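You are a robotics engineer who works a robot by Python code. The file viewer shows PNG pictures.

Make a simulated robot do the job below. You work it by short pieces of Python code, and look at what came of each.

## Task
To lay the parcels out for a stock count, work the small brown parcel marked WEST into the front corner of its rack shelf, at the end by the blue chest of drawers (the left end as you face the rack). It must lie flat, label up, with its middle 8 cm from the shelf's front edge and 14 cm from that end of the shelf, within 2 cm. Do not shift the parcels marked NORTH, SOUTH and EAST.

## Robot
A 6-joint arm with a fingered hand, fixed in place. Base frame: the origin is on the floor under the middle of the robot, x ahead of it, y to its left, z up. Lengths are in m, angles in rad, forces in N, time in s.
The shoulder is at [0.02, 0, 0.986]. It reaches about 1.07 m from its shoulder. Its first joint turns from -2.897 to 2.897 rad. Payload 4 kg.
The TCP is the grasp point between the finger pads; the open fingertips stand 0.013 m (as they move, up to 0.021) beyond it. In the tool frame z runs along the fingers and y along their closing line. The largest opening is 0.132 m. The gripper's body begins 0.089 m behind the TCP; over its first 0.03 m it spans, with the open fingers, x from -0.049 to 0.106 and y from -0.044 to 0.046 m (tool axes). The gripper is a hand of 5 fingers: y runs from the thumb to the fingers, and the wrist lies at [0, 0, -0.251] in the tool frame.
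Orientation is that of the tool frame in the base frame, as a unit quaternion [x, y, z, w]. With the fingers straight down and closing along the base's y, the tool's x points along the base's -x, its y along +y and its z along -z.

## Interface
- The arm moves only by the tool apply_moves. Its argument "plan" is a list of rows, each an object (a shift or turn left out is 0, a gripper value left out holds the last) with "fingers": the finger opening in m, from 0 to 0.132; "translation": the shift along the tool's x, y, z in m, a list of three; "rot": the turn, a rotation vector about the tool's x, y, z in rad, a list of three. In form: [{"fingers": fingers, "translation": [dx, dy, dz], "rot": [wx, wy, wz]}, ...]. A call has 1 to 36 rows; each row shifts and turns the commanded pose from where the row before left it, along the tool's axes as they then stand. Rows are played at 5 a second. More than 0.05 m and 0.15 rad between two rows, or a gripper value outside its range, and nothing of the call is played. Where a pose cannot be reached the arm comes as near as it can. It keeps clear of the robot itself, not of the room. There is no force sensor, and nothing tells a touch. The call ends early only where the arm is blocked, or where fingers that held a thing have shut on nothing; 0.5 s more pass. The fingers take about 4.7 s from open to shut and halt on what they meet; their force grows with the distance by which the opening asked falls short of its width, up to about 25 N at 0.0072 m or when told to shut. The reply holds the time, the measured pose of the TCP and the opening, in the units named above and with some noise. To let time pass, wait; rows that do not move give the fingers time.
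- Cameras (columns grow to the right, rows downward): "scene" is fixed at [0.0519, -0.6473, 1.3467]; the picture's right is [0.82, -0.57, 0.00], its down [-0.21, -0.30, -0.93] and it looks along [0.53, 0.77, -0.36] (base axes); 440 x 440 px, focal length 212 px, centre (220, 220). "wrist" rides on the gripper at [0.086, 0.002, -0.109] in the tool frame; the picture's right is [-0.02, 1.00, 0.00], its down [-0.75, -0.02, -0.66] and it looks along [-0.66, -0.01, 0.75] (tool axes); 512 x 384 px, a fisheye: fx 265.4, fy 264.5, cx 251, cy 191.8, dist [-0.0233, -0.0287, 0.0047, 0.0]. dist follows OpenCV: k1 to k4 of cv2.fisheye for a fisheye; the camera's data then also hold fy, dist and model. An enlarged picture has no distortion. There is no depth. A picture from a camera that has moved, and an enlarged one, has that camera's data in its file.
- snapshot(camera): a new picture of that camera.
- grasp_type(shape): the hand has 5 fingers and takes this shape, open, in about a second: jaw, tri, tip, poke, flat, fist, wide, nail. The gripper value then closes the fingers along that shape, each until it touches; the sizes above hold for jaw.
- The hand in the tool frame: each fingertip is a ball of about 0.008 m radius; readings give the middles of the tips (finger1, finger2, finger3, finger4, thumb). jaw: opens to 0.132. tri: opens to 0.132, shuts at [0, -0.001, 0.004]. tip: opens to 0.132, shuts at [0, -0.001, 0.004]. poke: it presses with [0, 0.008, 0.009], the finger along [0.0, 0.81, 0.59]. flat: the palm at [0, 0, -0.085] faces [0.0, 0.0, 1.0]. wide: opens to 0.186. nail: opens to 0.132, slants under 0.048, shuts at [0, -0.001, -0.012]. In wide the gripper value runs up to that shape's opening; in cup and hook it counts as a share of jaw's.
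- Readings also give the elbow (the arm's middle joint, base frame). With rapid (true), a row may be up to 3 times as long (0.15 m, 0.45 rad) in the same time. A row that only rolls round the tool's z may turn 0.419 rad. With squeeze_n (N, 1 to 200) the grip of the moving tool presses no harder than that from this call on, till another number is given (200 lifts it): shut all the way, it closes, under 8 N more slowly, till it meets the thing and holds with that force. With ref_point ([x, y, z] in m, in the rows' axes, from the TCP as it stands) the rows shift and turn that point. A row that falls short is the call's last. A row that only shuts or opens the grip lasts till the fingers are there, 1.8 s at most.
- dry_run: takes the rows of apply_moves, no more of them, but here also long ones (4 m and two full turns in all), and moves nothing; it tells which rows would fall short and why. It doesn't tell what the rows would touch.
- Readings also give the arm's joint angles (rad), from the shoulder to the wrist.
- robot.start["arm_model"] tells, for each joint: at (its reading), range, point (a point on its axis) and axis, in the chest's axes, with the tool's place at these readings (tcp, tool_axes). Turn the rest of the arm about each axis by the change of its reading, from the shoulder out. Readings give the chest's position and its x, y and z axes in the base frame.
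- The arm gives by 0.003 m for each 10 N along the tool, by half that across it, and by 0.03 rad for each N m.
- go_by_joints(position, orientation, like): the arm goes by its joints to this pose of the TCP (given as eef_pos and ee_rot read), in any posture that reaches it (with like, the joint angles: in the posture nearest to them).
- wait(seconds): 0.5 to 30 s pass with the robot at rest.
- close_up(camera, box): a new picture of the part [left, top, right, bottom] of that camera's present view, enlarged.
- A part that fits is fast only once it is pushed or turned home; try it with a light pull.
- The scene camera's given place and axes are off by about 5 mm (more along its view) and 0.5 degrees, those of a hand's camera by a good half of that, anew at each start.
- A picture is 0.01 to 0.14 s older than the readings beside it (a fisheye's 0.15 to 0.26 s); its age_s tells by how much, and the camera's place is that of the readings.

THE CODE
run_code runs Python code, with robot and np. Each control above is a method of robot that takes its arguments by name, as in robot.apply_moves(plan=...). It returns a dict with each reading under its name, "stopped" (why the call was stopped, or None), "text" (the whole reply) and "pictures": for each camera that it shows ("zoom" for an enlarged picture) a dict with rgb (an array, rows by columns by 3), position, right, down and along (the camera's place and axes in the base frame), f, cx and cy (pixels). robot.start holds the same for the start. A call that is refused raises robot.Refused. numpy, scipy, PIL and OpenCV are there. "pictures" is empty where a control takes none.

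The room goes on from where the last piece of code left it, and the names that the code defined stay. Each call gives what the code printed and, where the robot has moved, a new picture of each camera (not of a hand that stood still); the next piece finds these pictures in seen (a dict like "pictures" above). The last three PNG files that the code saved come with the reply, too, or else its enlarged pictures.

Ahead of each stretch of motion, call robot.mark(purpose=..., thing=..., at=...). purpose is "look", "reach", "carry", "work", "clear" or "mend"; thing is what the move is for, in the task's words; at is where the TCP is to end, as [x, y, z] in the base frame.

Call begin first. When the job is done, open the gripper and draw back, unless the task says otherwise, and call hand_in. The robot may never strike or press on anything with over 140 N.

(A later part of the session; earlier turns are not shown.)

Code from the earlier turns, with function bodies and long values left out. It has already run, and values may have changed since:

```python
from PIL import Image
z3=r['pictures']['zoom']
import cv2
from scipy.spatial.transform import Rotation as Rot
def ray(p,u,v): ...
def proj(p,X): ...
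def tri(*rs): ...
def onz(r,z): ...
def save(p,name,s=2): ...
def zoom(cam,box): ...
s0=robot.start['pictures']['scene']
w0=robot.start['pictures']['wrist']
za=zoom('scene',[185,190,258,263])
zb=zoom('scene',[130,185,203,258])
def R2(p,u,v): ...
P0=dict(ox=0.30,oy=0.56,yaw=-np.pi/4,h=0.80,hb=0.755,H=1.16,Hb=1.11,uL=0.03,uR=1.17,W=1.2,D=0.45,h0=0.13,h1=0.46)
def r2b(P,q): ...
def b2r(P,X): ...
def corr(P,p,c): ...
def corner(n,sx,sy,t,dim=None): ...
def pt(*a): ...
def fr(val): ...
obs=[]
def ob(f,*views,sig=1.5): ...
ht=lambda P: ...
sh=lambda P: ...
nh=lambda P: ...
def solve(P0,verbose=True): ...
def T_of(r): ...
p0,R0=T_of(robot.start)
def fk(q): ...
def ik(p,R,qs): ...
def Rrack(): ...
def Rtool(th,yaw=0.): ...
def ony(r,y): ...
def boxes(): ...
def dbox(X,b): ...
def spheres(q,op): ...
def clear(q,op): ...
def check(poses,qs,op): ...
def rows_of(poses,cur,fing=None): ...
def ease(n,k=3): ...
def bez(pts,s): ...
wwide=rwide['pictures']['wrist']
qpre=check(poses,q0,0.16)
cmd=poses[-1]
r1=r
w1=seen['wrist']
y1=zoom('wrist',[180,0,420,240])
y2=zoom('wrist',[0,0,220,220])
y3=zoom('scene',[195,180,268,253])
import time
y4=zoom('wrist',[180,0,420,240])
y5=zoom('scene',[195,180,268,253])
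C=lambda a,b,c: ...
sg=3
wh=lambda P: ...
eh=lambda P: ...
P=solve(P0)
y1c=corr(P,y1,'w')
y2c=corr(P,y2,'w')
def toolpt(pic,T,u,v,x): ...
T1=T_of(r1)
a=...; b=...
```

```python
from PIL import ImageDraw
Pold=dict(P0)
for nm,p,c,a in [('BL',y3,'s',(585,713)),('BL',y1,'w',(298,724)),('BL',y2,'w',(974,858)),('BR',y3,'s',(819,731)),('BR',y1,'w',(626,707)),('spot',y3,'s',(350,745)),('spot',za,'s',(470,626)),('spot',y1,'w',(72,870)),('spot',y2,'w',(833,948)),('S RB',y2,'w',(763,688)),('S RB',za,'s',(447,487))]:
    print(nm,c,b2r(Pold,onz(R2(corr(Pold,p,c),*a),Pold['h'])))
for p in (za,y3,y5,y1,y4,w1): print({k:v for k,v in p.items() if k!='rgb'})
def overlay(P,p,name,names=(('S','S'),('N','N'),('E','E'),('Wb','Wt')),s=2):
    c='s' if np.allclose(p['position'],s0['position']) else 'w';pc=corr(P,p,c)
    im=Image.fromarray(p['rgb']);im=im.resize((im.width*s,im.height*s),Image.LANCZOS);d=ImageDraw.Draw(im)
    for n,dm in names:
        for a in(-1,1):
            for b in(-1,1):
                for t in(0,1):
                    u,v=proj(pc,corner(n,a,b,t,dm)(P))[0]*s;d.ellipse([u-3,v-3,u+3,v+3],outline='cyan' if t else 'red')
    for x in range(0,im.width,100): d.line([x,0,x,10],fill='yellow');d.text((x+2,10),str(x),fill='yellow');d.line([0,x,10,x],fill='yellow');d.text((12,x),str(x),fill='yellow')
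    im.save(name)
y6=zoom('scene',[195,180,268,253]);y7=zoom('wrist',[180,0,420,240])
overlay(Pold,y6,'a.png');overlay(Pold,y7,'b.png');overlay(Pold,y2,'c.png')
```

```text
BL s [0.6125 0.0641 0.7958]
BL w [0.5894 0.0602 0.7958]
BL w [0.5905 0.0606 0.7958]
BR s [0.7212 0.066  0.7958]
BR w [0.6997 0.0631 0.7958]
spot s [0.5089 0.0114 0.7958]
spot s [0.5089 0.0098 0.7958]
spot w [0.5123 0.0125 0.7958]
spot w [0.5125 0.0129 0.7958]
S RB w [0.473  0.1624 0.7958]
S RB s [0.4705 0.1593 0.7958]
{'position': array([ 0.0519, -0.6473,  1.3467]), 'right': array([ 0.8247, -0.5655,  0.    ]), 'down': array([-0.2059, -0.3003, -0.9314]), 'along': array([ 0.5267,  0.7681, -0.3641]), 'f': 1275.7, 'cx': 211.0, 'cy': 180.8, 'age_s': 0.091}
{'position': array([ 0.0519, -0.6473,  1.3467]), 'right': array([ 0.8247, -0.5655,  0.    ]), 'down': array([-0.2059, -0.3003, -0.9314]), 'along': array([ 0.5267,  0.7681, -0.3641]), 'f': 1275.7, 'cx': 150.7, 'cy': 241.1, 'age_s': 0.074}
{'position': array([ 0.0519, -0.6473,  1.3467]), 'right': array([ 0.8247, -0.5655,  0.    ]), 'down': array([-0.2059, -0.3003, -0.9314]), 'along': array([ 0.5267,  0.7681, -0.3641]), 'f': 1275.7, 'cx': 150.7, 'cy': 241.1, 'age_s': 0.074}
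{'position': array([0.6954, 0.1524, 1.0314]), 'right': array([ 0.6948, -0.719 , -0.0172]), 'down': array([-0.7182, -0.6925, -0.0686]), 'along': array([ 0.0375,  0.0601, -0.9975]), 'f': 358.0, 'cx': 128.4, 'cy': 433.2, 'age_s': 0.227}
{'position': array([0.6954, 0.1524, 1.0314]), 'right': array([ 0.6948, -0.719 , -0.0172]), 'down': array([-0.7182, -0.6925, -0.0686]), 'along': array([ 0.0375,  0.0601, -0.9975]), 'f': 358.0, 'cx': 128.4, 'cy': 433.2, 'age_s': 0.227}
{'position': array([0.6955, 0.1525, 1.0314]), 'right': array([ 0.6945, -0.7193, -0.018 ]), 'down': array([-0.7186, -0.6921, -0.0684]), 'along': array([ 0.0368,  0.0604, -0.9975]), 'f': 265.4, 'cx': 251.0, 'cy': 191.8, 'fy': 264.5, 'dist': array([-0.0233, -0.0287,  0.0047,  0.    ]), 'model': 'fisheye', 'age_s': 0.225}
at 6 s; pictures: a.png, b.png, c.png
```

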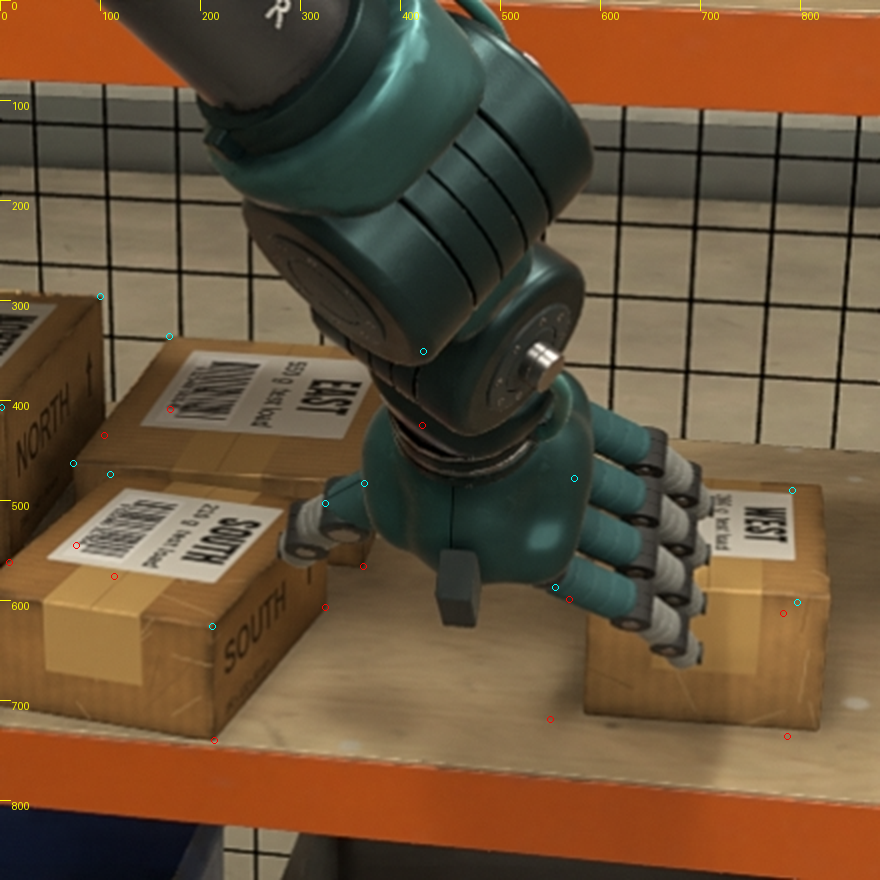

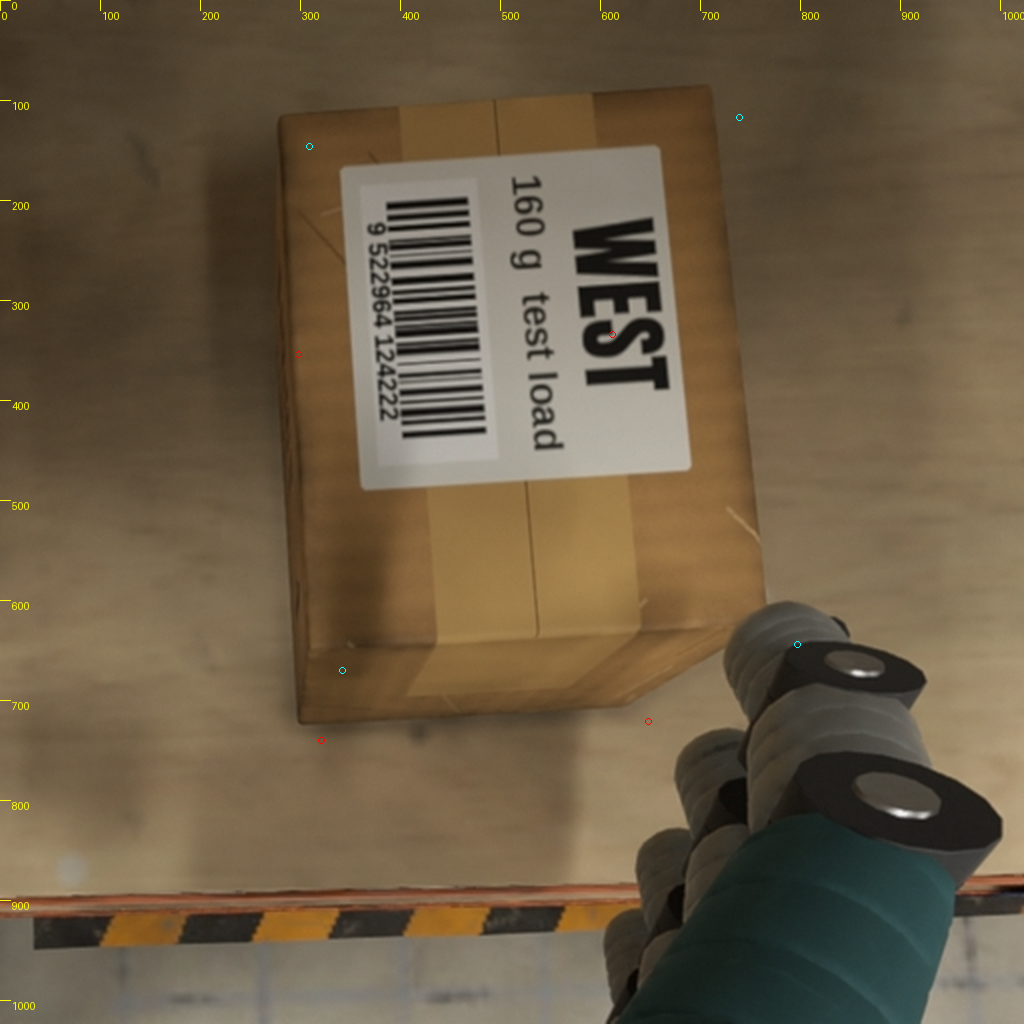

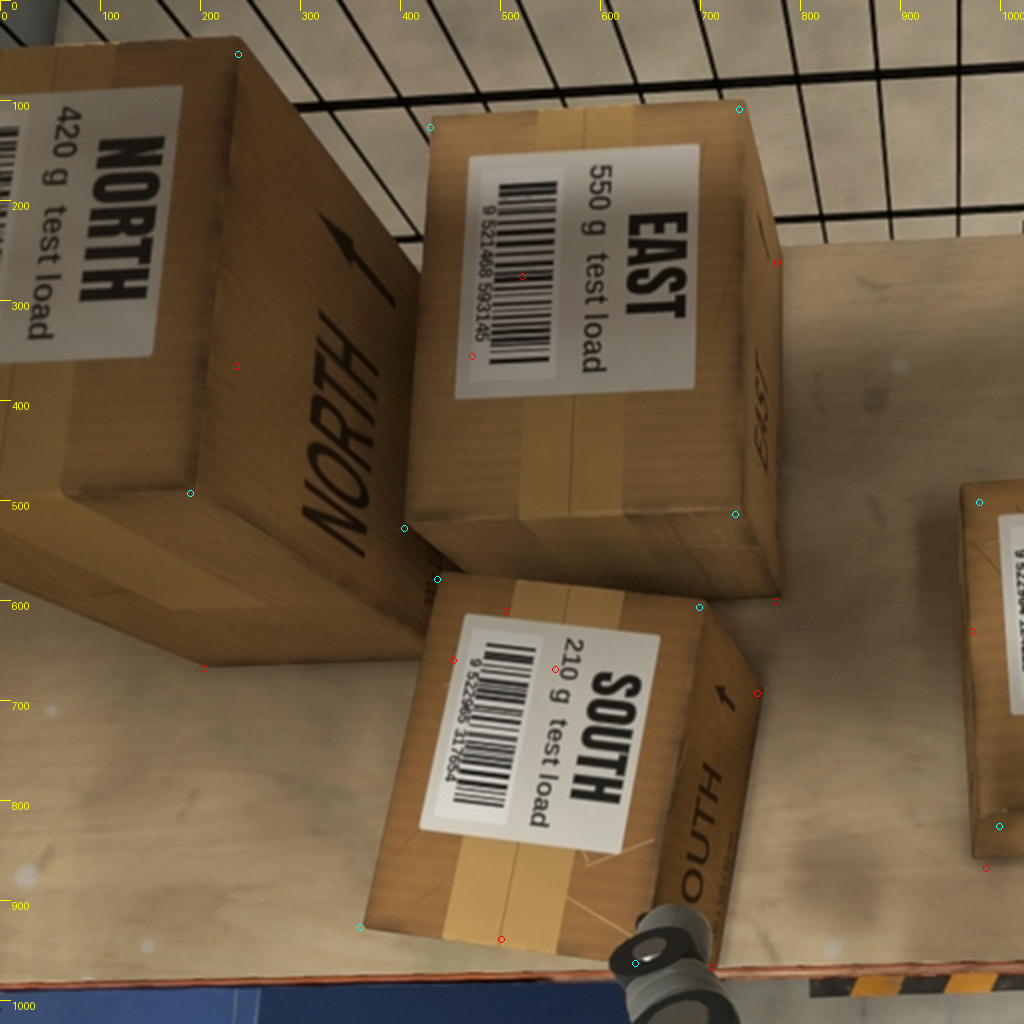

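```python
P=dict(Pold)
del obs[110:124]
r=robot.wait(seconds=1.0);print(r['text'])
y6=zoom('scene',[205,180,278,253]);y7=zoom('wrist',[180,0,420,240])
save(y6,'a.png');save(y7,'b.png')
```

```text
time: 6.9
eef_pos: [0.7034, 0.1654, 0.8939]
ee_rot: [0.853, 0.353, 0.354, -0.147]
grip_width: 0.1534
shape: wide
fingertips: [[0.0351, 0.0846, -0.0013], [0.0121, 0.0843, -0.0009], [-0.0127, 0.0852, -0.0009], [-0.0347, 0.0852, -0.0004], [-0.0001, -0.087, -0.0039]]
joint angles: [0.005, 0.663, 0.0, 1.812, -0.529, 0.045, 0.979]
elbow: [0.3307, -0.0035, 1.318]
chest position: [0.0001, -0.0005, 0.985]
chest axes: [[1.0, 0.0, 0.0], [0.0, 1.0, 0.0], [0.0, 0.0, 1.0]]
at 7 s; pictures: scene, wrist, a.png, b.png
```

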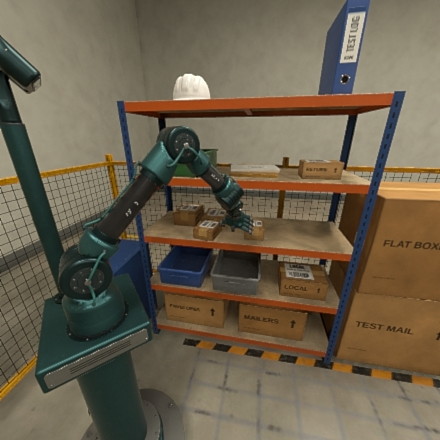

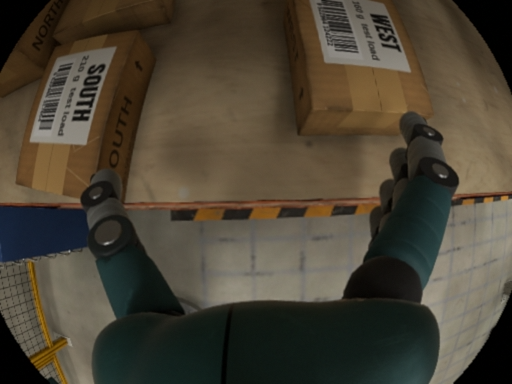

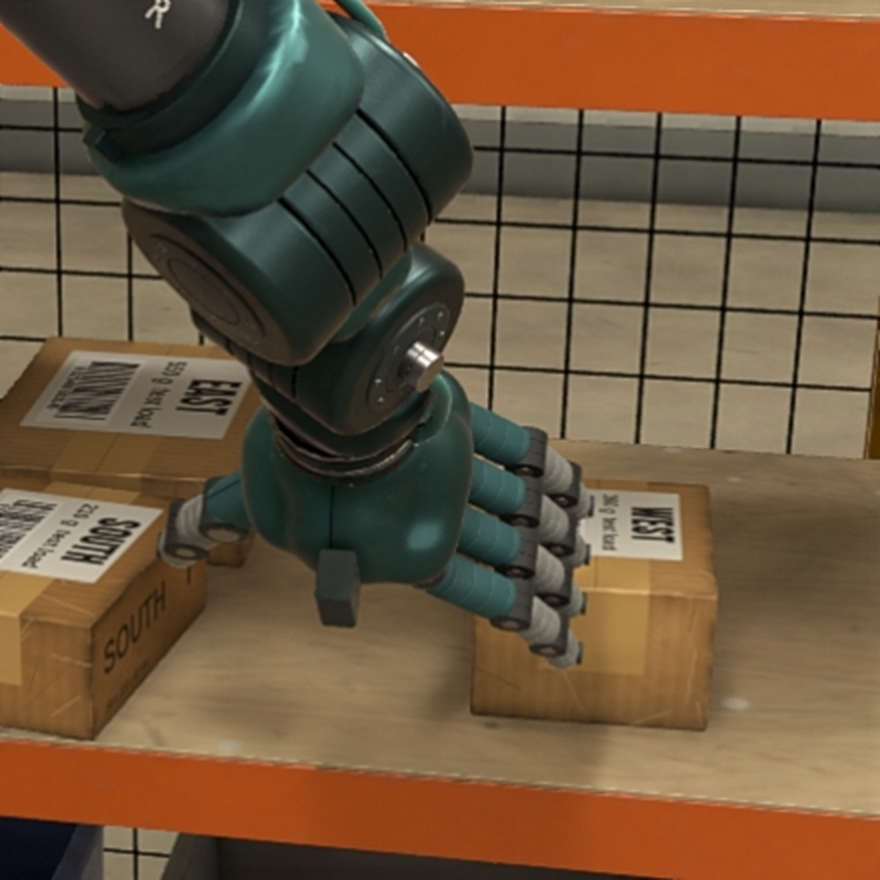

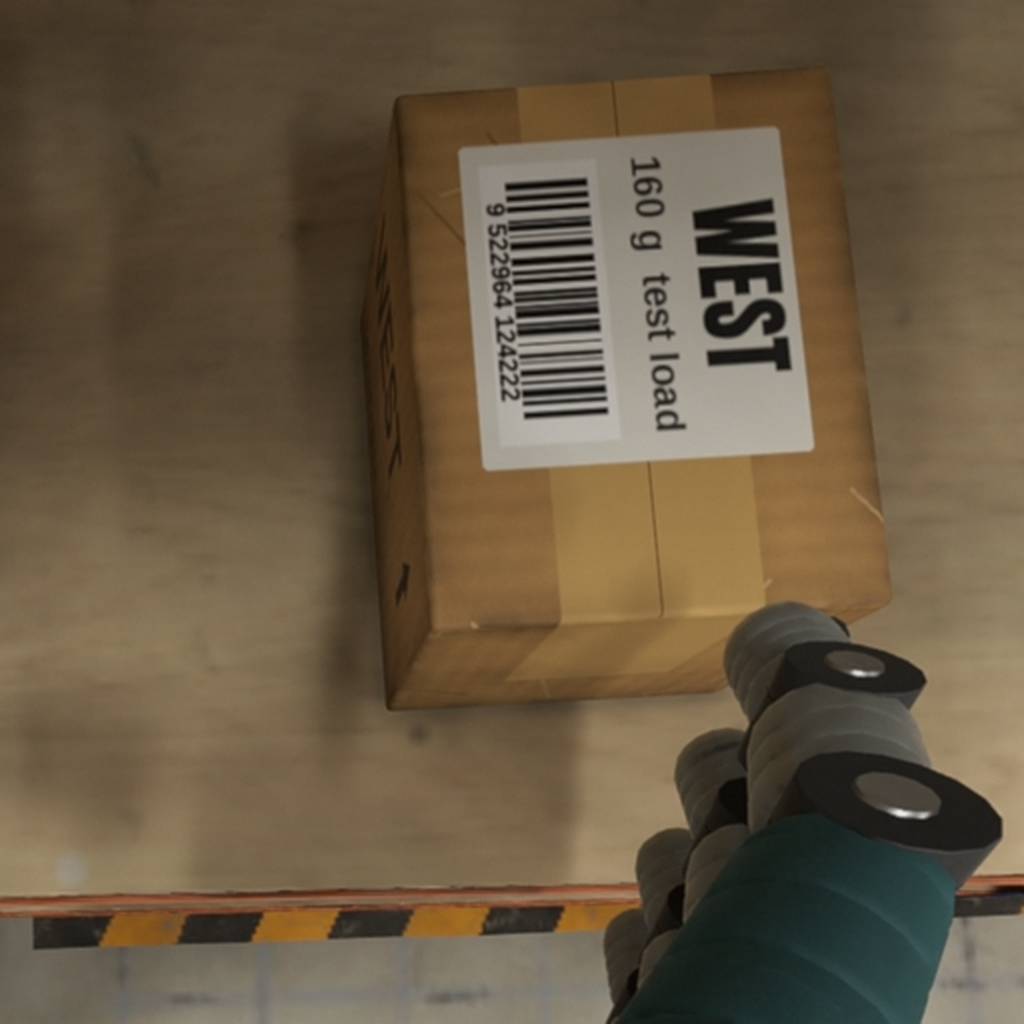

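```python
print([(i,obs[i][2]*2,obs[i][3]*2) for i in range(107,113)])
P0.update(Wbu=0.672,Wbv=0.135)
ob(C(-1,-1,0),(y6,471,713));ob(C(1,-1,0),(y6,706,730));ob(C(1,-1,1),(y6,718,597));ob(C(1,1,1),(y6,709,485))
ob(C(-1,-1,0),(y7,387,710),sig=sg);ob(C(-1,1,0),(y7,361,325),sig=5);ob(C(-1,-1,1),(y7,432,630),sig=sg);ob(C(-1,1,1),(y7,397,95),sig=sg);ob(C(1,1,1),(y7,829,66),sig=sg);ob(C(1,-1,1),(y7,893,600),sig=sg)
ob(pt(fr(.70),fr(.1),wh),(y6,682,560),(y7,815,450),sig=2);ob(pt(fr(.70),fr(.17),wh),(y6,679,494),(y7,778,126),sig=2)
for a in [(0,900),(630,885)]: ob(pt(fr(.6),0,'h'),(y7,*a),sig=4)
# fingertips seen by the scene camera at the start
for t,a in zip(robot.start['fingertips'],[(228,361),(289,348),(348,335),(405,321),(592,493)]):
    ob((lambda P,t=t:p0+R0@np.array(t)),(za,*a),sig=4)
P=solve(P0)
for k,x,a,b,c in [('th1',.0119,(118.5,227.5),(108,232.5),(98,237.5)),('th2',.0102,(116,184),(95.5,192),(83,199)),('f1',.0448,(421,161),(441,170.5),(442,171.5)),('f2',.0432,(406,122),(429.5,131),(438,136))]:
    print(k,toolpt(w0,(p0,R0),*a,x),toolpt(w1,T1,*b,x),toolpt(wwide,(p0,R0),*c,x))
```

```text
[(107, 643.0, 577.0), (108, 162.0, 795.0), (109, 318.0, 853.0), (110, 363.0, 927.0), (111, 443.0, 572.0), (112, 707.0, 599.0)]
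code7:83: RuntimeWarning: invalid value encountered in sqrt
  P=dict(zip(keys,s.x));sd=np.sqrt(np.diag(np.linalg.pinv(s.jac.T@s.jac)))
ox 0.2911(0.0015), oy 0.5631(0.0014), yaw -0.7854(0.0019), h 0.7976(0.0007), hb 0.7559(0.0008), H 1.1446(0.0009), Hb 1.1049(0.0009), uL 0.0308(0.0011), uR 1.1569(0.0021), W 1.1883(0.0022), D 0.4397(0.0018), h0 0.0976(0.0016), h1 0.4480(0.0013), srx -0.0058(0.0008), sry -0.0068(0.0015), srz -0.0009(0.0008), spx 0.0008(0.0015), spy 0.0006(0.0009), spz 0.0016(0.0019), wrx 0.0007(0.0006), wry -0.0009(0.0010), wrz 0.0061(0.0015), wpx -0.0014(0.0006), wpy 0.0012(0.0005), wpz -0.0036(0.0010), Su 0.3999(0.0013), Sv 0.0903(0.0007), Sa -0.1516(0.0031), Sw 0.1190(0.0005), Sl 0.1582(0.0009), Sh 0.0587(0.0004), Nu 0.2178(0.0012), Nv 0.2846(0.0012), Na 0.0005(0.0029), Nw 0.1487(0.0005), Nl 0.1984(0.0015), Nh 0.0883(0.0005), Eu 0.4012(0.0013), Ev 0.3242(0.0015), Ea 0.0032(0.0027), Ew 0.1591(0.0007), El 0.2208(0.0014), Eh 0.0485(0.0006), Wtu 0.5722(0.0015), Wtv 0.1212(0.0011), Wta -0.0013(0.0059), Wtw 0.1094(0.0005), Wtl 0.1387(0.0008), Wth 0.0689(0.0005), Wbu 0.6686(0.0016), Wbv 0.1336(0.0007), Wba 0.0297(0.0034)
rms 0.5538698808689494 []
th1 [-0.0547 -0.0471] [-0.0605 -0.0477] [-0.0629 -0.053 ]
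th2 [-0.0692 -0.0164] [-0.0822 -0.0188] [-0.0857 -0.0275]
f1 [ 0.055 -0.051] [ 0.0659 -0.0522] [ 0.0612 -0.0565]
f2 [ 0.0674 -0.0186] [ 0.0829 -0.0196] [ 0.0799 -0.0289]
at 7 s; pictures: none, as the robot has not moved
```

```python
Rg=Rtool(45,P['Wba'])
ca,sa=np.cos(P['Wba']),np.sin(P['Wba'])
g=np.array([P['Wbu']+0.023*sa+0.001,P['Wbv']-0.023*ca,P['h']+0.0695-0.010])
c0=b2r(P,cmd[0]);print(c0,g)
def slerp(Ra,Rb,s): return Ra@Rot.from_rotvec(s*Rot.from_matrix(Ra.T@Rb).as_rotvec()).as_matrix()
gc=g+[0,0,0.001]
poses=[(r2b(P,bez([c0,[0.665,0.01,0.895],[0.674,0.05,0.892],gc],s)),slerp(cmd[1],Rg,min(1,1.5*s))) for s in ease(10,2)]
qg=check(poses,qpre,0.154)
Wbox=((P['Wbu'],P['Wbv'],P['h']+0.035),(0.055,0.07,0.035),P['Wba'])
fp=[(x,y,z) for x in(-.035,-.012,.012,.035) for y,z in[(.066,-.052),(.0745,-.036),(.083,-.02),(.085,0)]]+[(0,-.06,-.048),(0,-.071,-.033),(0,-.082,-.019),(0,-.087,-.004)]
dm=[round(float(dbox(np.array([b2r(P,p+R@np.array(f)) for f in fp]),Wbox).min()-0.01),3) for p,R in poses];print(dm)
if min(dm)>0.008 and clear(qg,0.154)['beam'][0]>0.02:
    robot.mark(purpose='reach',thing='small brown parcel marked WEST',at=[float(x) for x in r2b(P,g)])
    r=robot.apply_moves(plan=rows_of(poses,cmd));cmd=poses[-1];print(r['text'],r['stopped']);print(b2r(P,r['eef_pos']))
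    save(zoom('scene',[215,180,288,253]),'a.png')
```

```text
[0.5732 0.0099 0.895 ] [0.6703 0.1106 0.8571]
end q [ 0.0109  0.978   0.      1.2255 -0.5737  0.2909  1.0998] {'beam': (0.04, 'j6', 9), 'shelf': (0.019, 'fing', 9), 'post': (0.452, 'thumb', 0), 'bin': (0.133, 'cam', 0), 'S': (0.046, 'thumb', 0), 'N': (0.254, 'thumb', 0), 'E': (0.131, 'thumb', 9)}
[0.047, 0.046, 0.042, 0.035, 0.029, 0.023, 0.019, 0.019, 0.013, 0.009]
rows 10 max step 0.024365478929657236 0.005355324027401837
time: 9.4
eef_pos: [0.8441, 0.1683, 0.8578]
ee_rot: [0.849, 0.365, 0.35, -0.152]
grip_width: 0.1534
shape: wide
fingertips: [[0.0351, 0.0846, -0.0013], [0.0121, 0.0843, -0.0009], [-0.0127, 0.0852, -0.0009], [-0.0347, 0.0852, -0.0004], [-0.0001, -0.087, -0.0039]]
joint angles: [0.01, 0.981, 0.0, 1.216, -0.574, 0.298, 1.107]
elbow: [0.4212, -0.0044, 1.2051]
joints allow a turn about the tool's z of: [1.92, -4.014]
chest position: [0.0001, -0.0005, 0.985]
chest axes: [[1.0, 0.0, 0.0], [0.0, 1.0, 0.0], [0.0, 0.0, 1.0]] None
[0.6702 0.1119 0.8578]
at 9 s; pictures: scene, wrist, a.png
```

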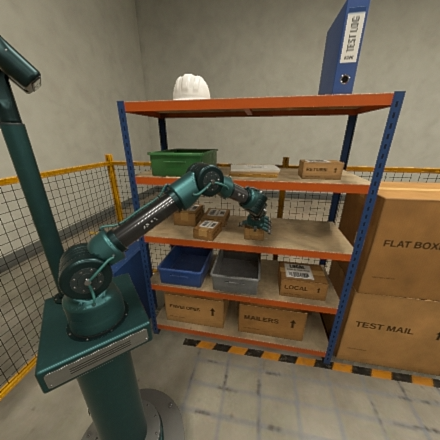

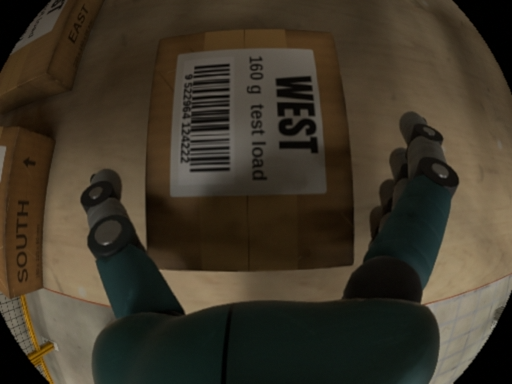

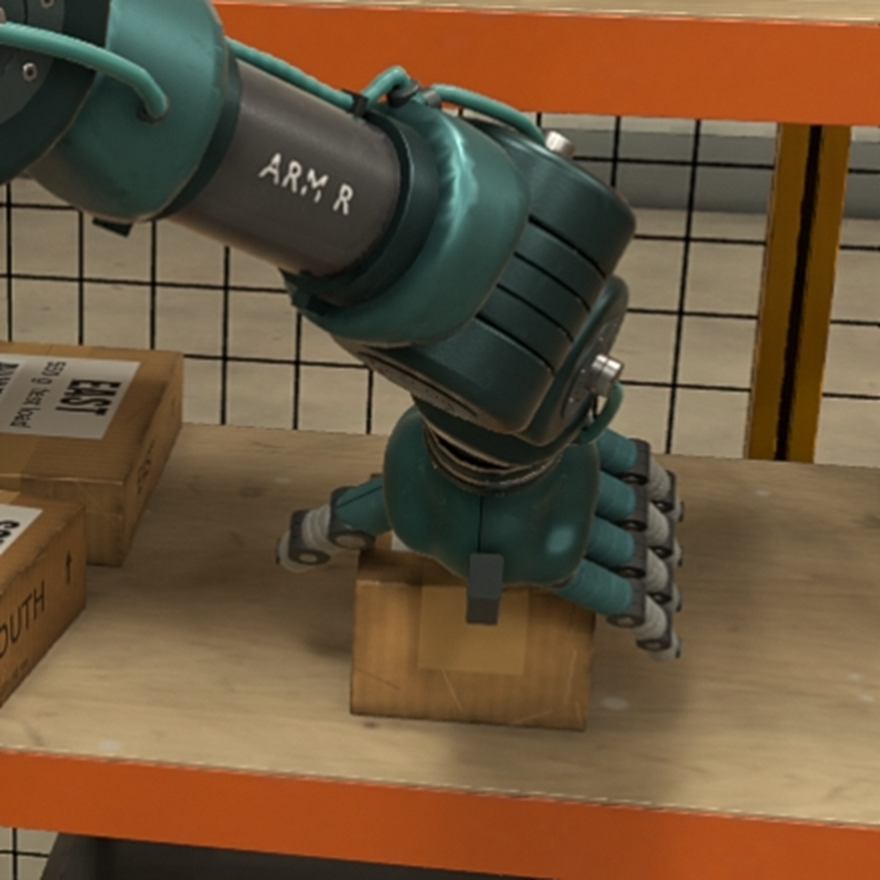

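```python
y7c=corr(P,y7,'w');ztop=P['h']+P['Wth']
Rw=Rrack()@Rot.from_euler('z',P['Wba']).as_matrix();ow=r2b(P,[P['Wbu'],P['Wbv'],ztop])
sift=cv2.SIFT_create(contrastThreshold=0.015)
def gray2(p): return cv2.resize(cv2.cvtColor(p['rgb'],cv2.COLOR_RGB2GRAY),None,fx=2,fy=2,interpolation=cv2.INTER_CUBIC)
m=np.zeros((1024,1024),np.uint8);cv2.fillPoly(m,[np.array([[440,620],[405,105],[822,76],[880,590]])],255)
kp0,de0=sift.detectAndCompute(gray2(y7),m)
OP=np.array([Rw.T@(onz(R2(y7c,*k.pt),ztop)-ow) for k in kp0])
def parcel(p):
    pc=corr(P,p,'w');kp,de=sift.detectAndCompute(gray2(p),None)
    ms=[a for a,b in cv2.BFMatcher().knnMatch(de0,de,k=2) if a.distance<0.8*b.distance]
    A=OP[[a.queryIdx for a in ms]];B=np.array([kp[a.trainIdx].pt for a in ms])/2
    H,inl=cv2.findHomography(A[:,:2],B,cv2.RANSAC,1.0);inl=inl[:,0]>0
    K=np.array([[p['f'],0,p['cx']],[0,p['f'],p['cy']],[0,0,1]])
    ok,rv,tv=cv2.solvePnP(A[inl],B[inl],K,None)
    M=np.stack([pc['right'],pc['down'],pc['along']],1)
    o=pc['position']+M@tv[:,0];R=M@cv2.Rodrigues(rv)[0]
    print('n',inl.sum(),'top centre (rack)',b2r(P,o),'tilt u,v / yaw deg',np.degrees(Rot.from_matrix(Rrack().T@R).as_rotvec()).round(1))
    return o,R
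def inhand(r,box=[120,20,380,280]):
    z=zoom('wrist',box);o,R=parcel(z);p,Rt=T_of(r)
    print(' in tool',Rt.T@(o-p),np.degrees(Rot.from_matrix((Rg.T@Rw).T@(Rt.T@R)).as_rotvec()).round(1));return z,o,R
z,o,R=inhand(r);save(z,'a.png')
```

```text
n 232 top centre (rack) [0.6668 0.1318 0.8672] tilt u,v / yaw deg [-0.2 -0.2  1.7]
 in tool [ 0.0208 -0.0029  0.0074] [-0.1 -0.4  0.1]
at 9 s; pictures: a.png
```

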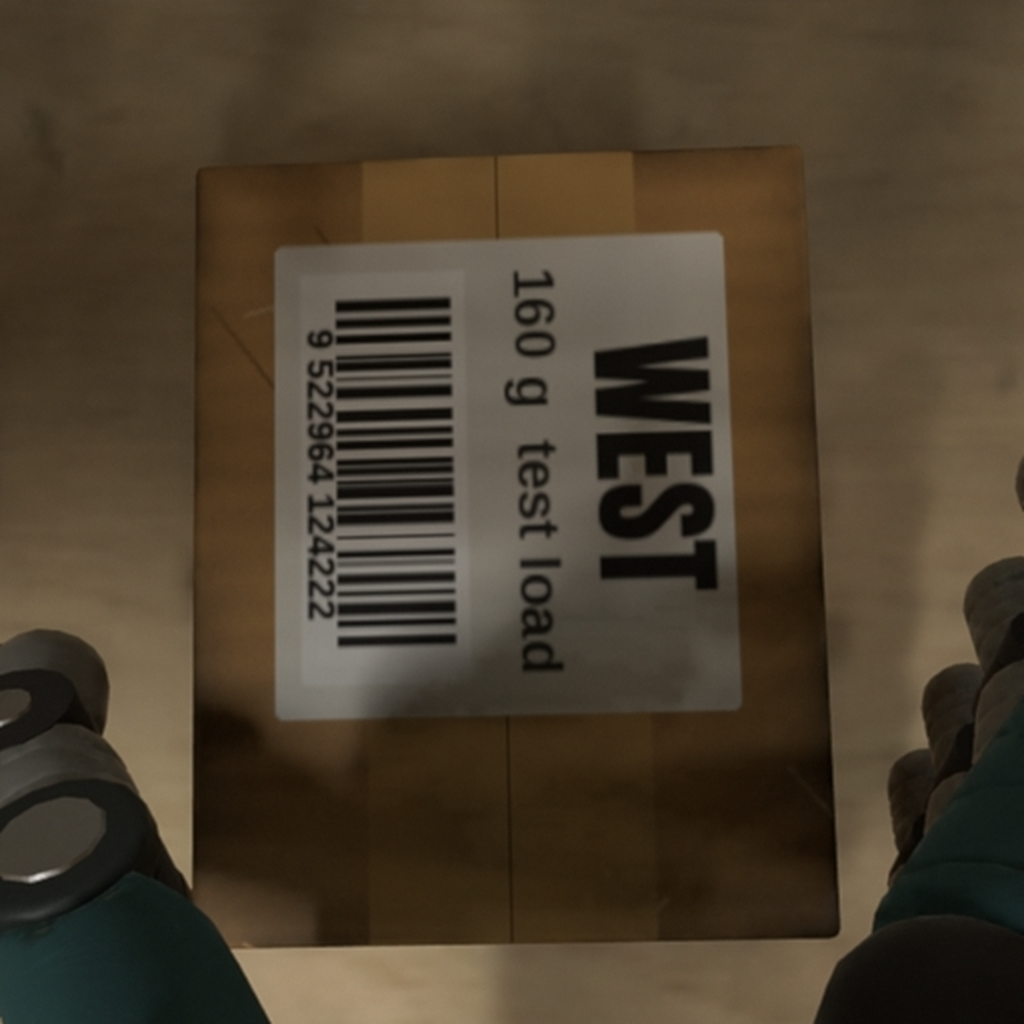

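```python
g2=gc+np.array([-0.001,-0.003,-0.001])
robot.mark(purpose='reach',thing='small brown parcel marked WEST',at=[float(x) for x in r2b(P,g2)])
poses=[(r2b(P,g2),Rg)]
rows=rows_of(poses,cmd,0.145)+[{'fingers':0.09},{},{}]
r=robot.apply_moves(plan=rows,squeeze_n=15);cmd=poses[-1];print(r['text'],r['stopped']);print(b2r(P,r['eef_pos']))
z,o,R=inhand(r,[100,0,400,300]);save(z,'a.png');save(zoom('scene',[230,200,285,255]),'b.png')
```

```text
rows 1 max step 0.003316624790355418 4.347107877452093e-17
time: 11.7
eef_pos: [0.8419, 0.1661, 0.857]
ee_rot: [0.849, 0.365, 0.351, -0.151]
grip_width: 0.1023
shape: wide
fingertips: [[0.0347, 0.0496, 0.0053], [0.0122, 0.0584, 0.006], [-0.0117, 0.0583, 0.0044], [-0.0351, 0.0587, 0.0049], [0.0004, -0.067, 0.0025]]
joint angles: [0.012, 0.976, 0.0, 1.234, -0.572, 0.288, 1.098]
elbow: [0.4194, -0.0045, 1.2077]
joints allow a turn about the tool's z of: [1.92, -4.014]
chest position: [0.0001, -0.0005, 0.985]
chest axes: [[1.0, 0.0, 0.0], [0.0, 1.0, 0.0], [0.0, 0.0, 1.0]] None
[0.6702 0.1088 0.857 ]
n 253 top centre (rack) [0.666  0.1304 0.8676] tilt u,v / yaw deg [-0.2  0.1  2.3]
 in tool [ 0.0229 -0.0036  0.0078] [-0.1  0.1  0.8]
at 12 s; pictures: scene, wrist, a.png, b.png
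```

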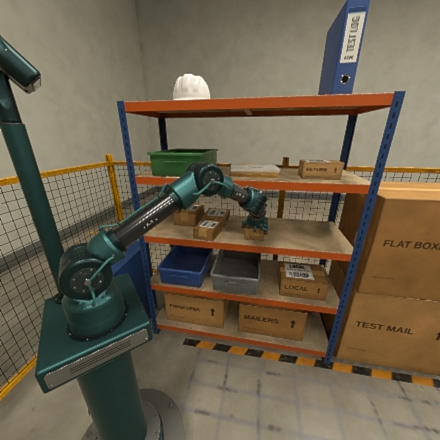

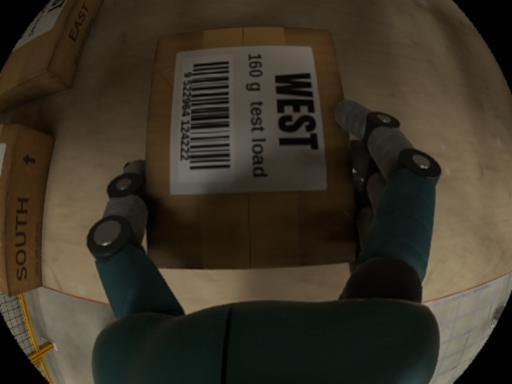

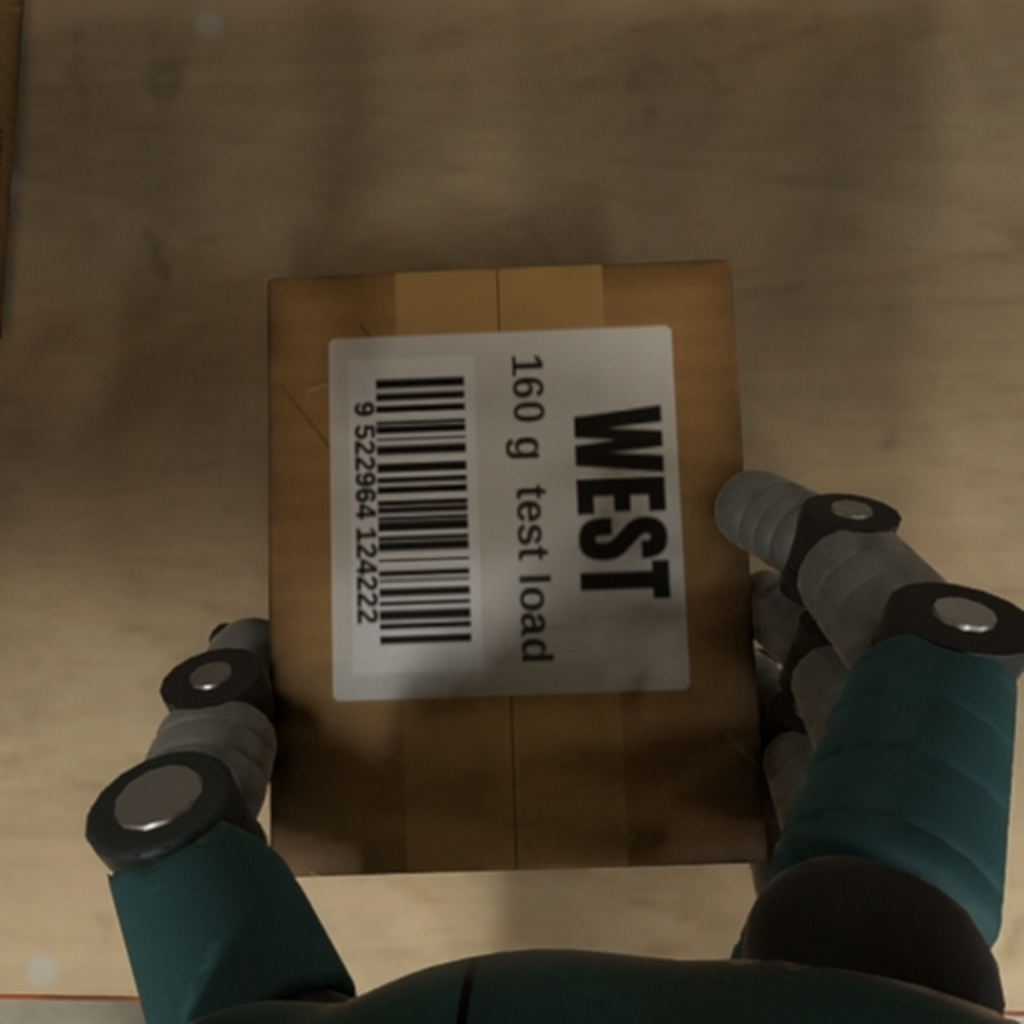

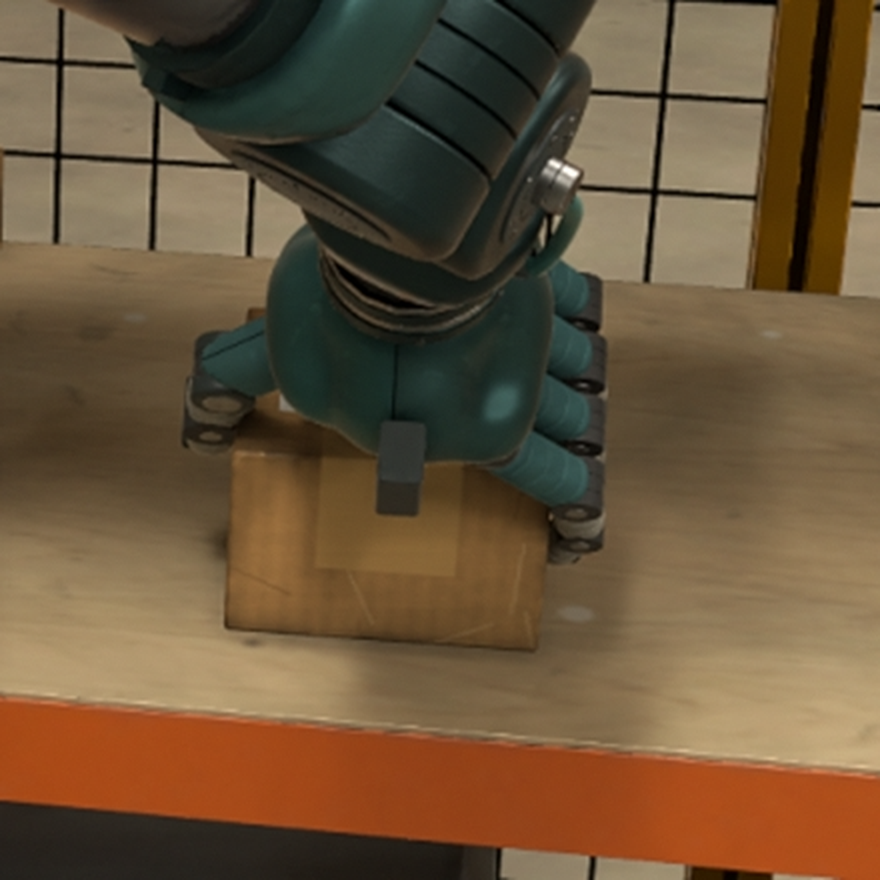

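```python
robot.mark(purpose='carry',thing='small brown parcel marked WEST',at=[float(x) for x in r2b(P,[0.143,0.058,0.857])])
g3=g2+np.array([-0.012,-0.045,0.024])
poses=[(r2b(P,bez([g2,g2+[0,-0.008,0.022],g3],s)),Rg) for s in ease(6,2)]
q=check(poses,qg,0.11)
r=robot.apply_moves(plan=rows_of(poses,cmd));cmd=poses[-1];print(r['text'],r['stopped']);print(b2r(P,r['eef_pos']))
z,o,R=inhand(r,[100,0,400,300]);save(z,'a.png');save(zoom('scene',[225,200,280,255]),'b.png')
```

```text
end q [ 0.0508  0.8586  0.      1.4248 -0.5874  0.2377  1.0329] {'beam': (0.04, 'j6', 1), 'shelf': (0.022, 'fing', 0), 'post': (0.493, 'fore', 0), 'bin': (0.164, 'j6', 3), 'S': (0.123, 'thumb', 5), 'N': (0.308, 'thumb', 0), 'E': (0.15, 'thumb', 0)}
rows 6 max step 0.01439631571791895 0.0
time: 13.4
eef_pos: [0.7997, 0.1416, 0.8798]
ee_rot: [0.849, 0.364, 0.351, -0.151]
grip_width: 0.1016
shape: wide
fingertips: [[0.0347, 0.0496, 0.0053], [0.0122, 0.0584, 0.006], [-0.0117, 0.0583, 0.0044], [-0.0352, 0.0585, 0.0046], [0.0004, -0.067, 0.0025]]
joint angles: [0.052, 0.859, 0.0, 1.422, -0.588, 0.243, 1.035]
elbow: [0.3871, -0.0203, 1.2491]
joints allow a turn about the tool's z of: [1.92, -4.014]
chest position: [0.0001, -0.0005, 0.985]
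chest axes: [[1.0, 0.0, 0.0], [0.0, 1.0, 0.0], [0.0, 0.0, 1.0]] None
[0.6577 0.0616 0.8798]
n 259 top centre (rack) [0.6536 0.085  0.8908] tilt u,v / yaw deg [-0.6  0.6  2.7]
 in tool [ 0.0244 -0.0035  0.0088] [-0.5  0.5  1.2]
at 13 s; pictures: scene, wrist, a.png, b.png
```

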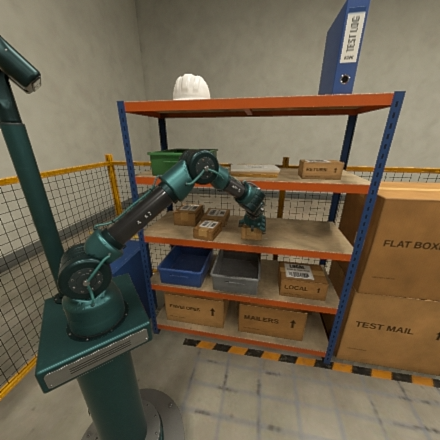

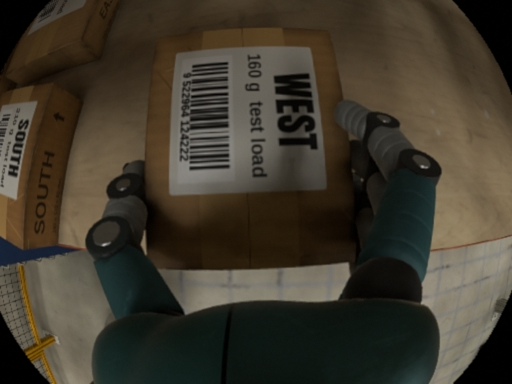

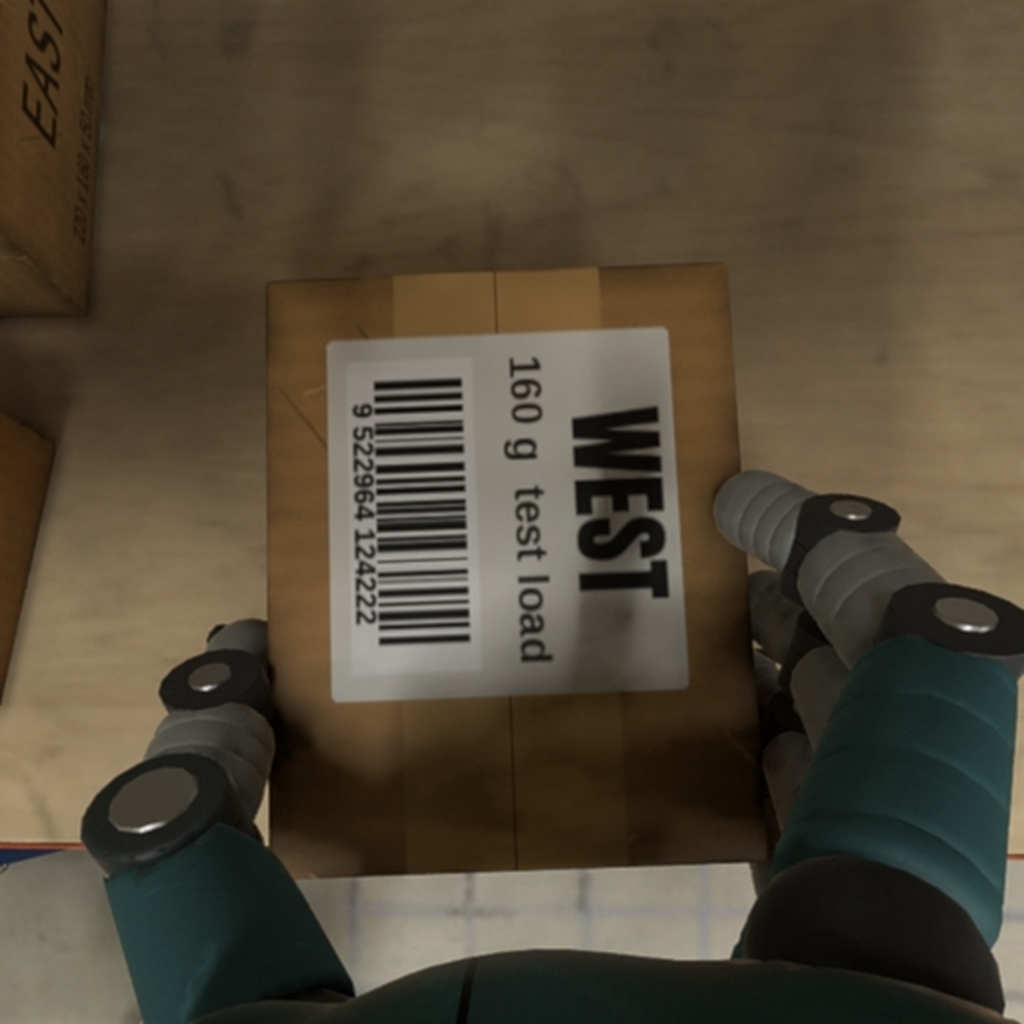

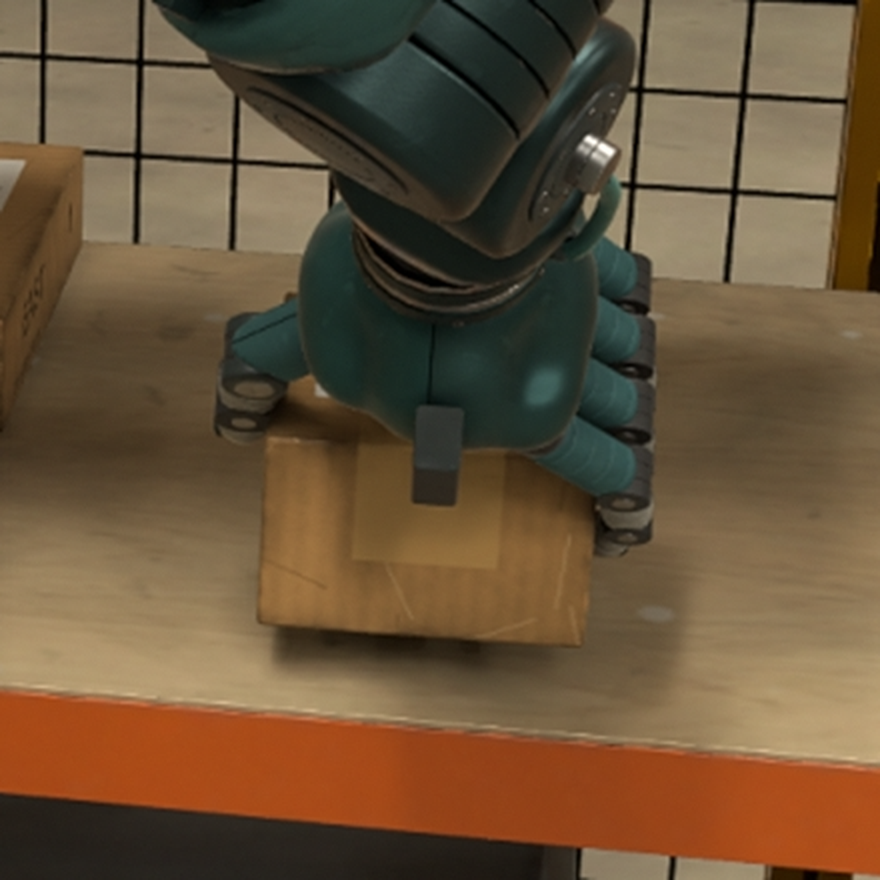

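```python
from scipy.interpolate import BSpline
pT,RT=T_of(r);o_t=RT.T@(o-pT);R_t=RT.T@R
Rp=Rtool(45,P['Wba']-np.radians(2.7))
tgt=np.array([0.138,0.080,P['h']+0.070])
place=b2r(P,r2b(P,tgt)-Rp@o_t);print('place',place)
cp=np.array([g3,[0.645,0.0,0.888],[0.61,-0.045,0.93],[0.54,-0.048,0.95],[0.40,-0.048,0.95],[0.26,-0.048,0.95],[0.185,-0.048,0.935],[0.15,-0.01,0.885],place+[0,-0.003,0.014]])
k=3;n=len(cp);sp=BSpline(np.r_[[0]*k,np.linspace(0,1,n-k+1),[1]*k],cp,k)
tt=np.linspace(0,1,600);pp=sp(tt);L=np.r_[0,np.cumsum(np.linalg.norm(np.diff(pp,axis=0),axis=1))];print('len',L[-1])
poses=[(r2b(P,sp(np.interp(s*L[-1],L,tt))),slerp(Rg,Rp,s)) for s in ease(26,4)]
q2=check(poses,q,0.11)
grid=np.array([[x,y,z] for x in np.linspace(-.055,.055,12) for y in np.linspace(-.07,.07,15) for z in(0,-.035,-.07)])
best={};qs=q;qmax=0;armmin=1
for p_,R_ in poses:
    X=np.array([b2r(P,p_+R_@(o_t+R_t@x)) for x in grid])
    for kk,b in boxes().items(): best[kk]=min(best.get(kk,9),round(float(dbox(X,b).min()),3))
    qs=ik(p_,R_,qs);qmax=max(qmax,qs[3]);armmin=min(armmin,min(v[0] for v in clear(qs,0.11).values()))
print('parcel clearances',best,'q4 max',qmax,armmin)
rows=rows_of(poses,cmd);d=robot.dry_run(plan=rows)['text'];print(d)
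if 'every row is in reach' in d and best['S']>0.025 and armmin>0.022:
    robot.mark(purpose='carry',thing='small brown parcel marked WEST',at=[float(x) for x in r2b(P,place)])
    r=robot.apply_moves(plan=rows);cmd=poses[-1];print(r['text'],r['stopped']);print(b2r(P,r['eef_pos']))
    z,o,R=inhand(r,[100,0,400,300]);save(z,'a.png');zl=zoom('wrist',[0,60,260,320]);save(zl,'c.png');save(zoom('scene',[135,185,208,258]),'b.png')
```

```text
place [0.1411 0.0565 0.8565]
len 0.6737666717568223
end q [-0.9563  0.5606  0.      2.1206  0.1395 -0.3131  1.7481] {'beam': (0.039, 'cam', 4), 'shelf': (0.032, 'fing', 25), 'post': (0.034, 'thumb', 23), 'bin': (0.051, 'cam', 10), 'S': (0.083, 'fing', 12), 'N': (0.091, 'fing', 25), 'E': (0.168, 'fing', 25)}
parcel clearances {'beam': 0.142, 'shelf': 0.013, 'post': 0.05, 'bin': 0.184, 'S': 0.031, 'N': 0.037, 'E': 0.129} q4 max 2.3760196979312576 0.032
rows 26 max step 0.03062600307993689 0.002141994991084075
every row is in reach
fingertips at the last pose, as now bent (base frame): [[0.485, 0.486, 0.891], [0.479, 0.468, 0.875], [0.466, 0.456, 0.858], [0.455, 0.445, 0.842], [0.385, 0.551, 0.868]]
time: 19.0
eef_pos: [0.4287, 0.5024, 0.8688]
ee_rot: [0.858, 0.345, 0.353, -0.144]
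grip_width: 0.1004
shape: wide
fingertips: [[0.0351, 0.049, 0.0058], [0.0122, 0.0584, 0.006], [-0.0117, 0.0583, 0.0044], [-0.0352, 0.0585, 0.0046], [0.0004, -0.067, 0.0025]]
joint angles: [-0.955, 0.56, 0.0, 2.117, 0.133, -0.307, 1.745]
elbow: [0.1843, 0.2257, 1.3479]
joints allow a turn about the tool's z of: [1.222, -4.712]
chest position: [0.0001, -0.0005, 0.985]
chest axes: [[1.0, 0.0, 0.0], [0.0, 1.0, 0.0], [0.0, 0.0, 1.0]] None
[0.1402 0.0544 0.8688]
n 229 top centre (rack) [0.1381 0.0763 0.8794] tilt u,v / yaw deg [-1.1  0.7  0.1]
 in tool [ 0.0229 -0.0026  0.0079] [-0.9  0.5  1.2]
at 19 s; pictures: scene, wrist, a.png, c.png, b.png
```

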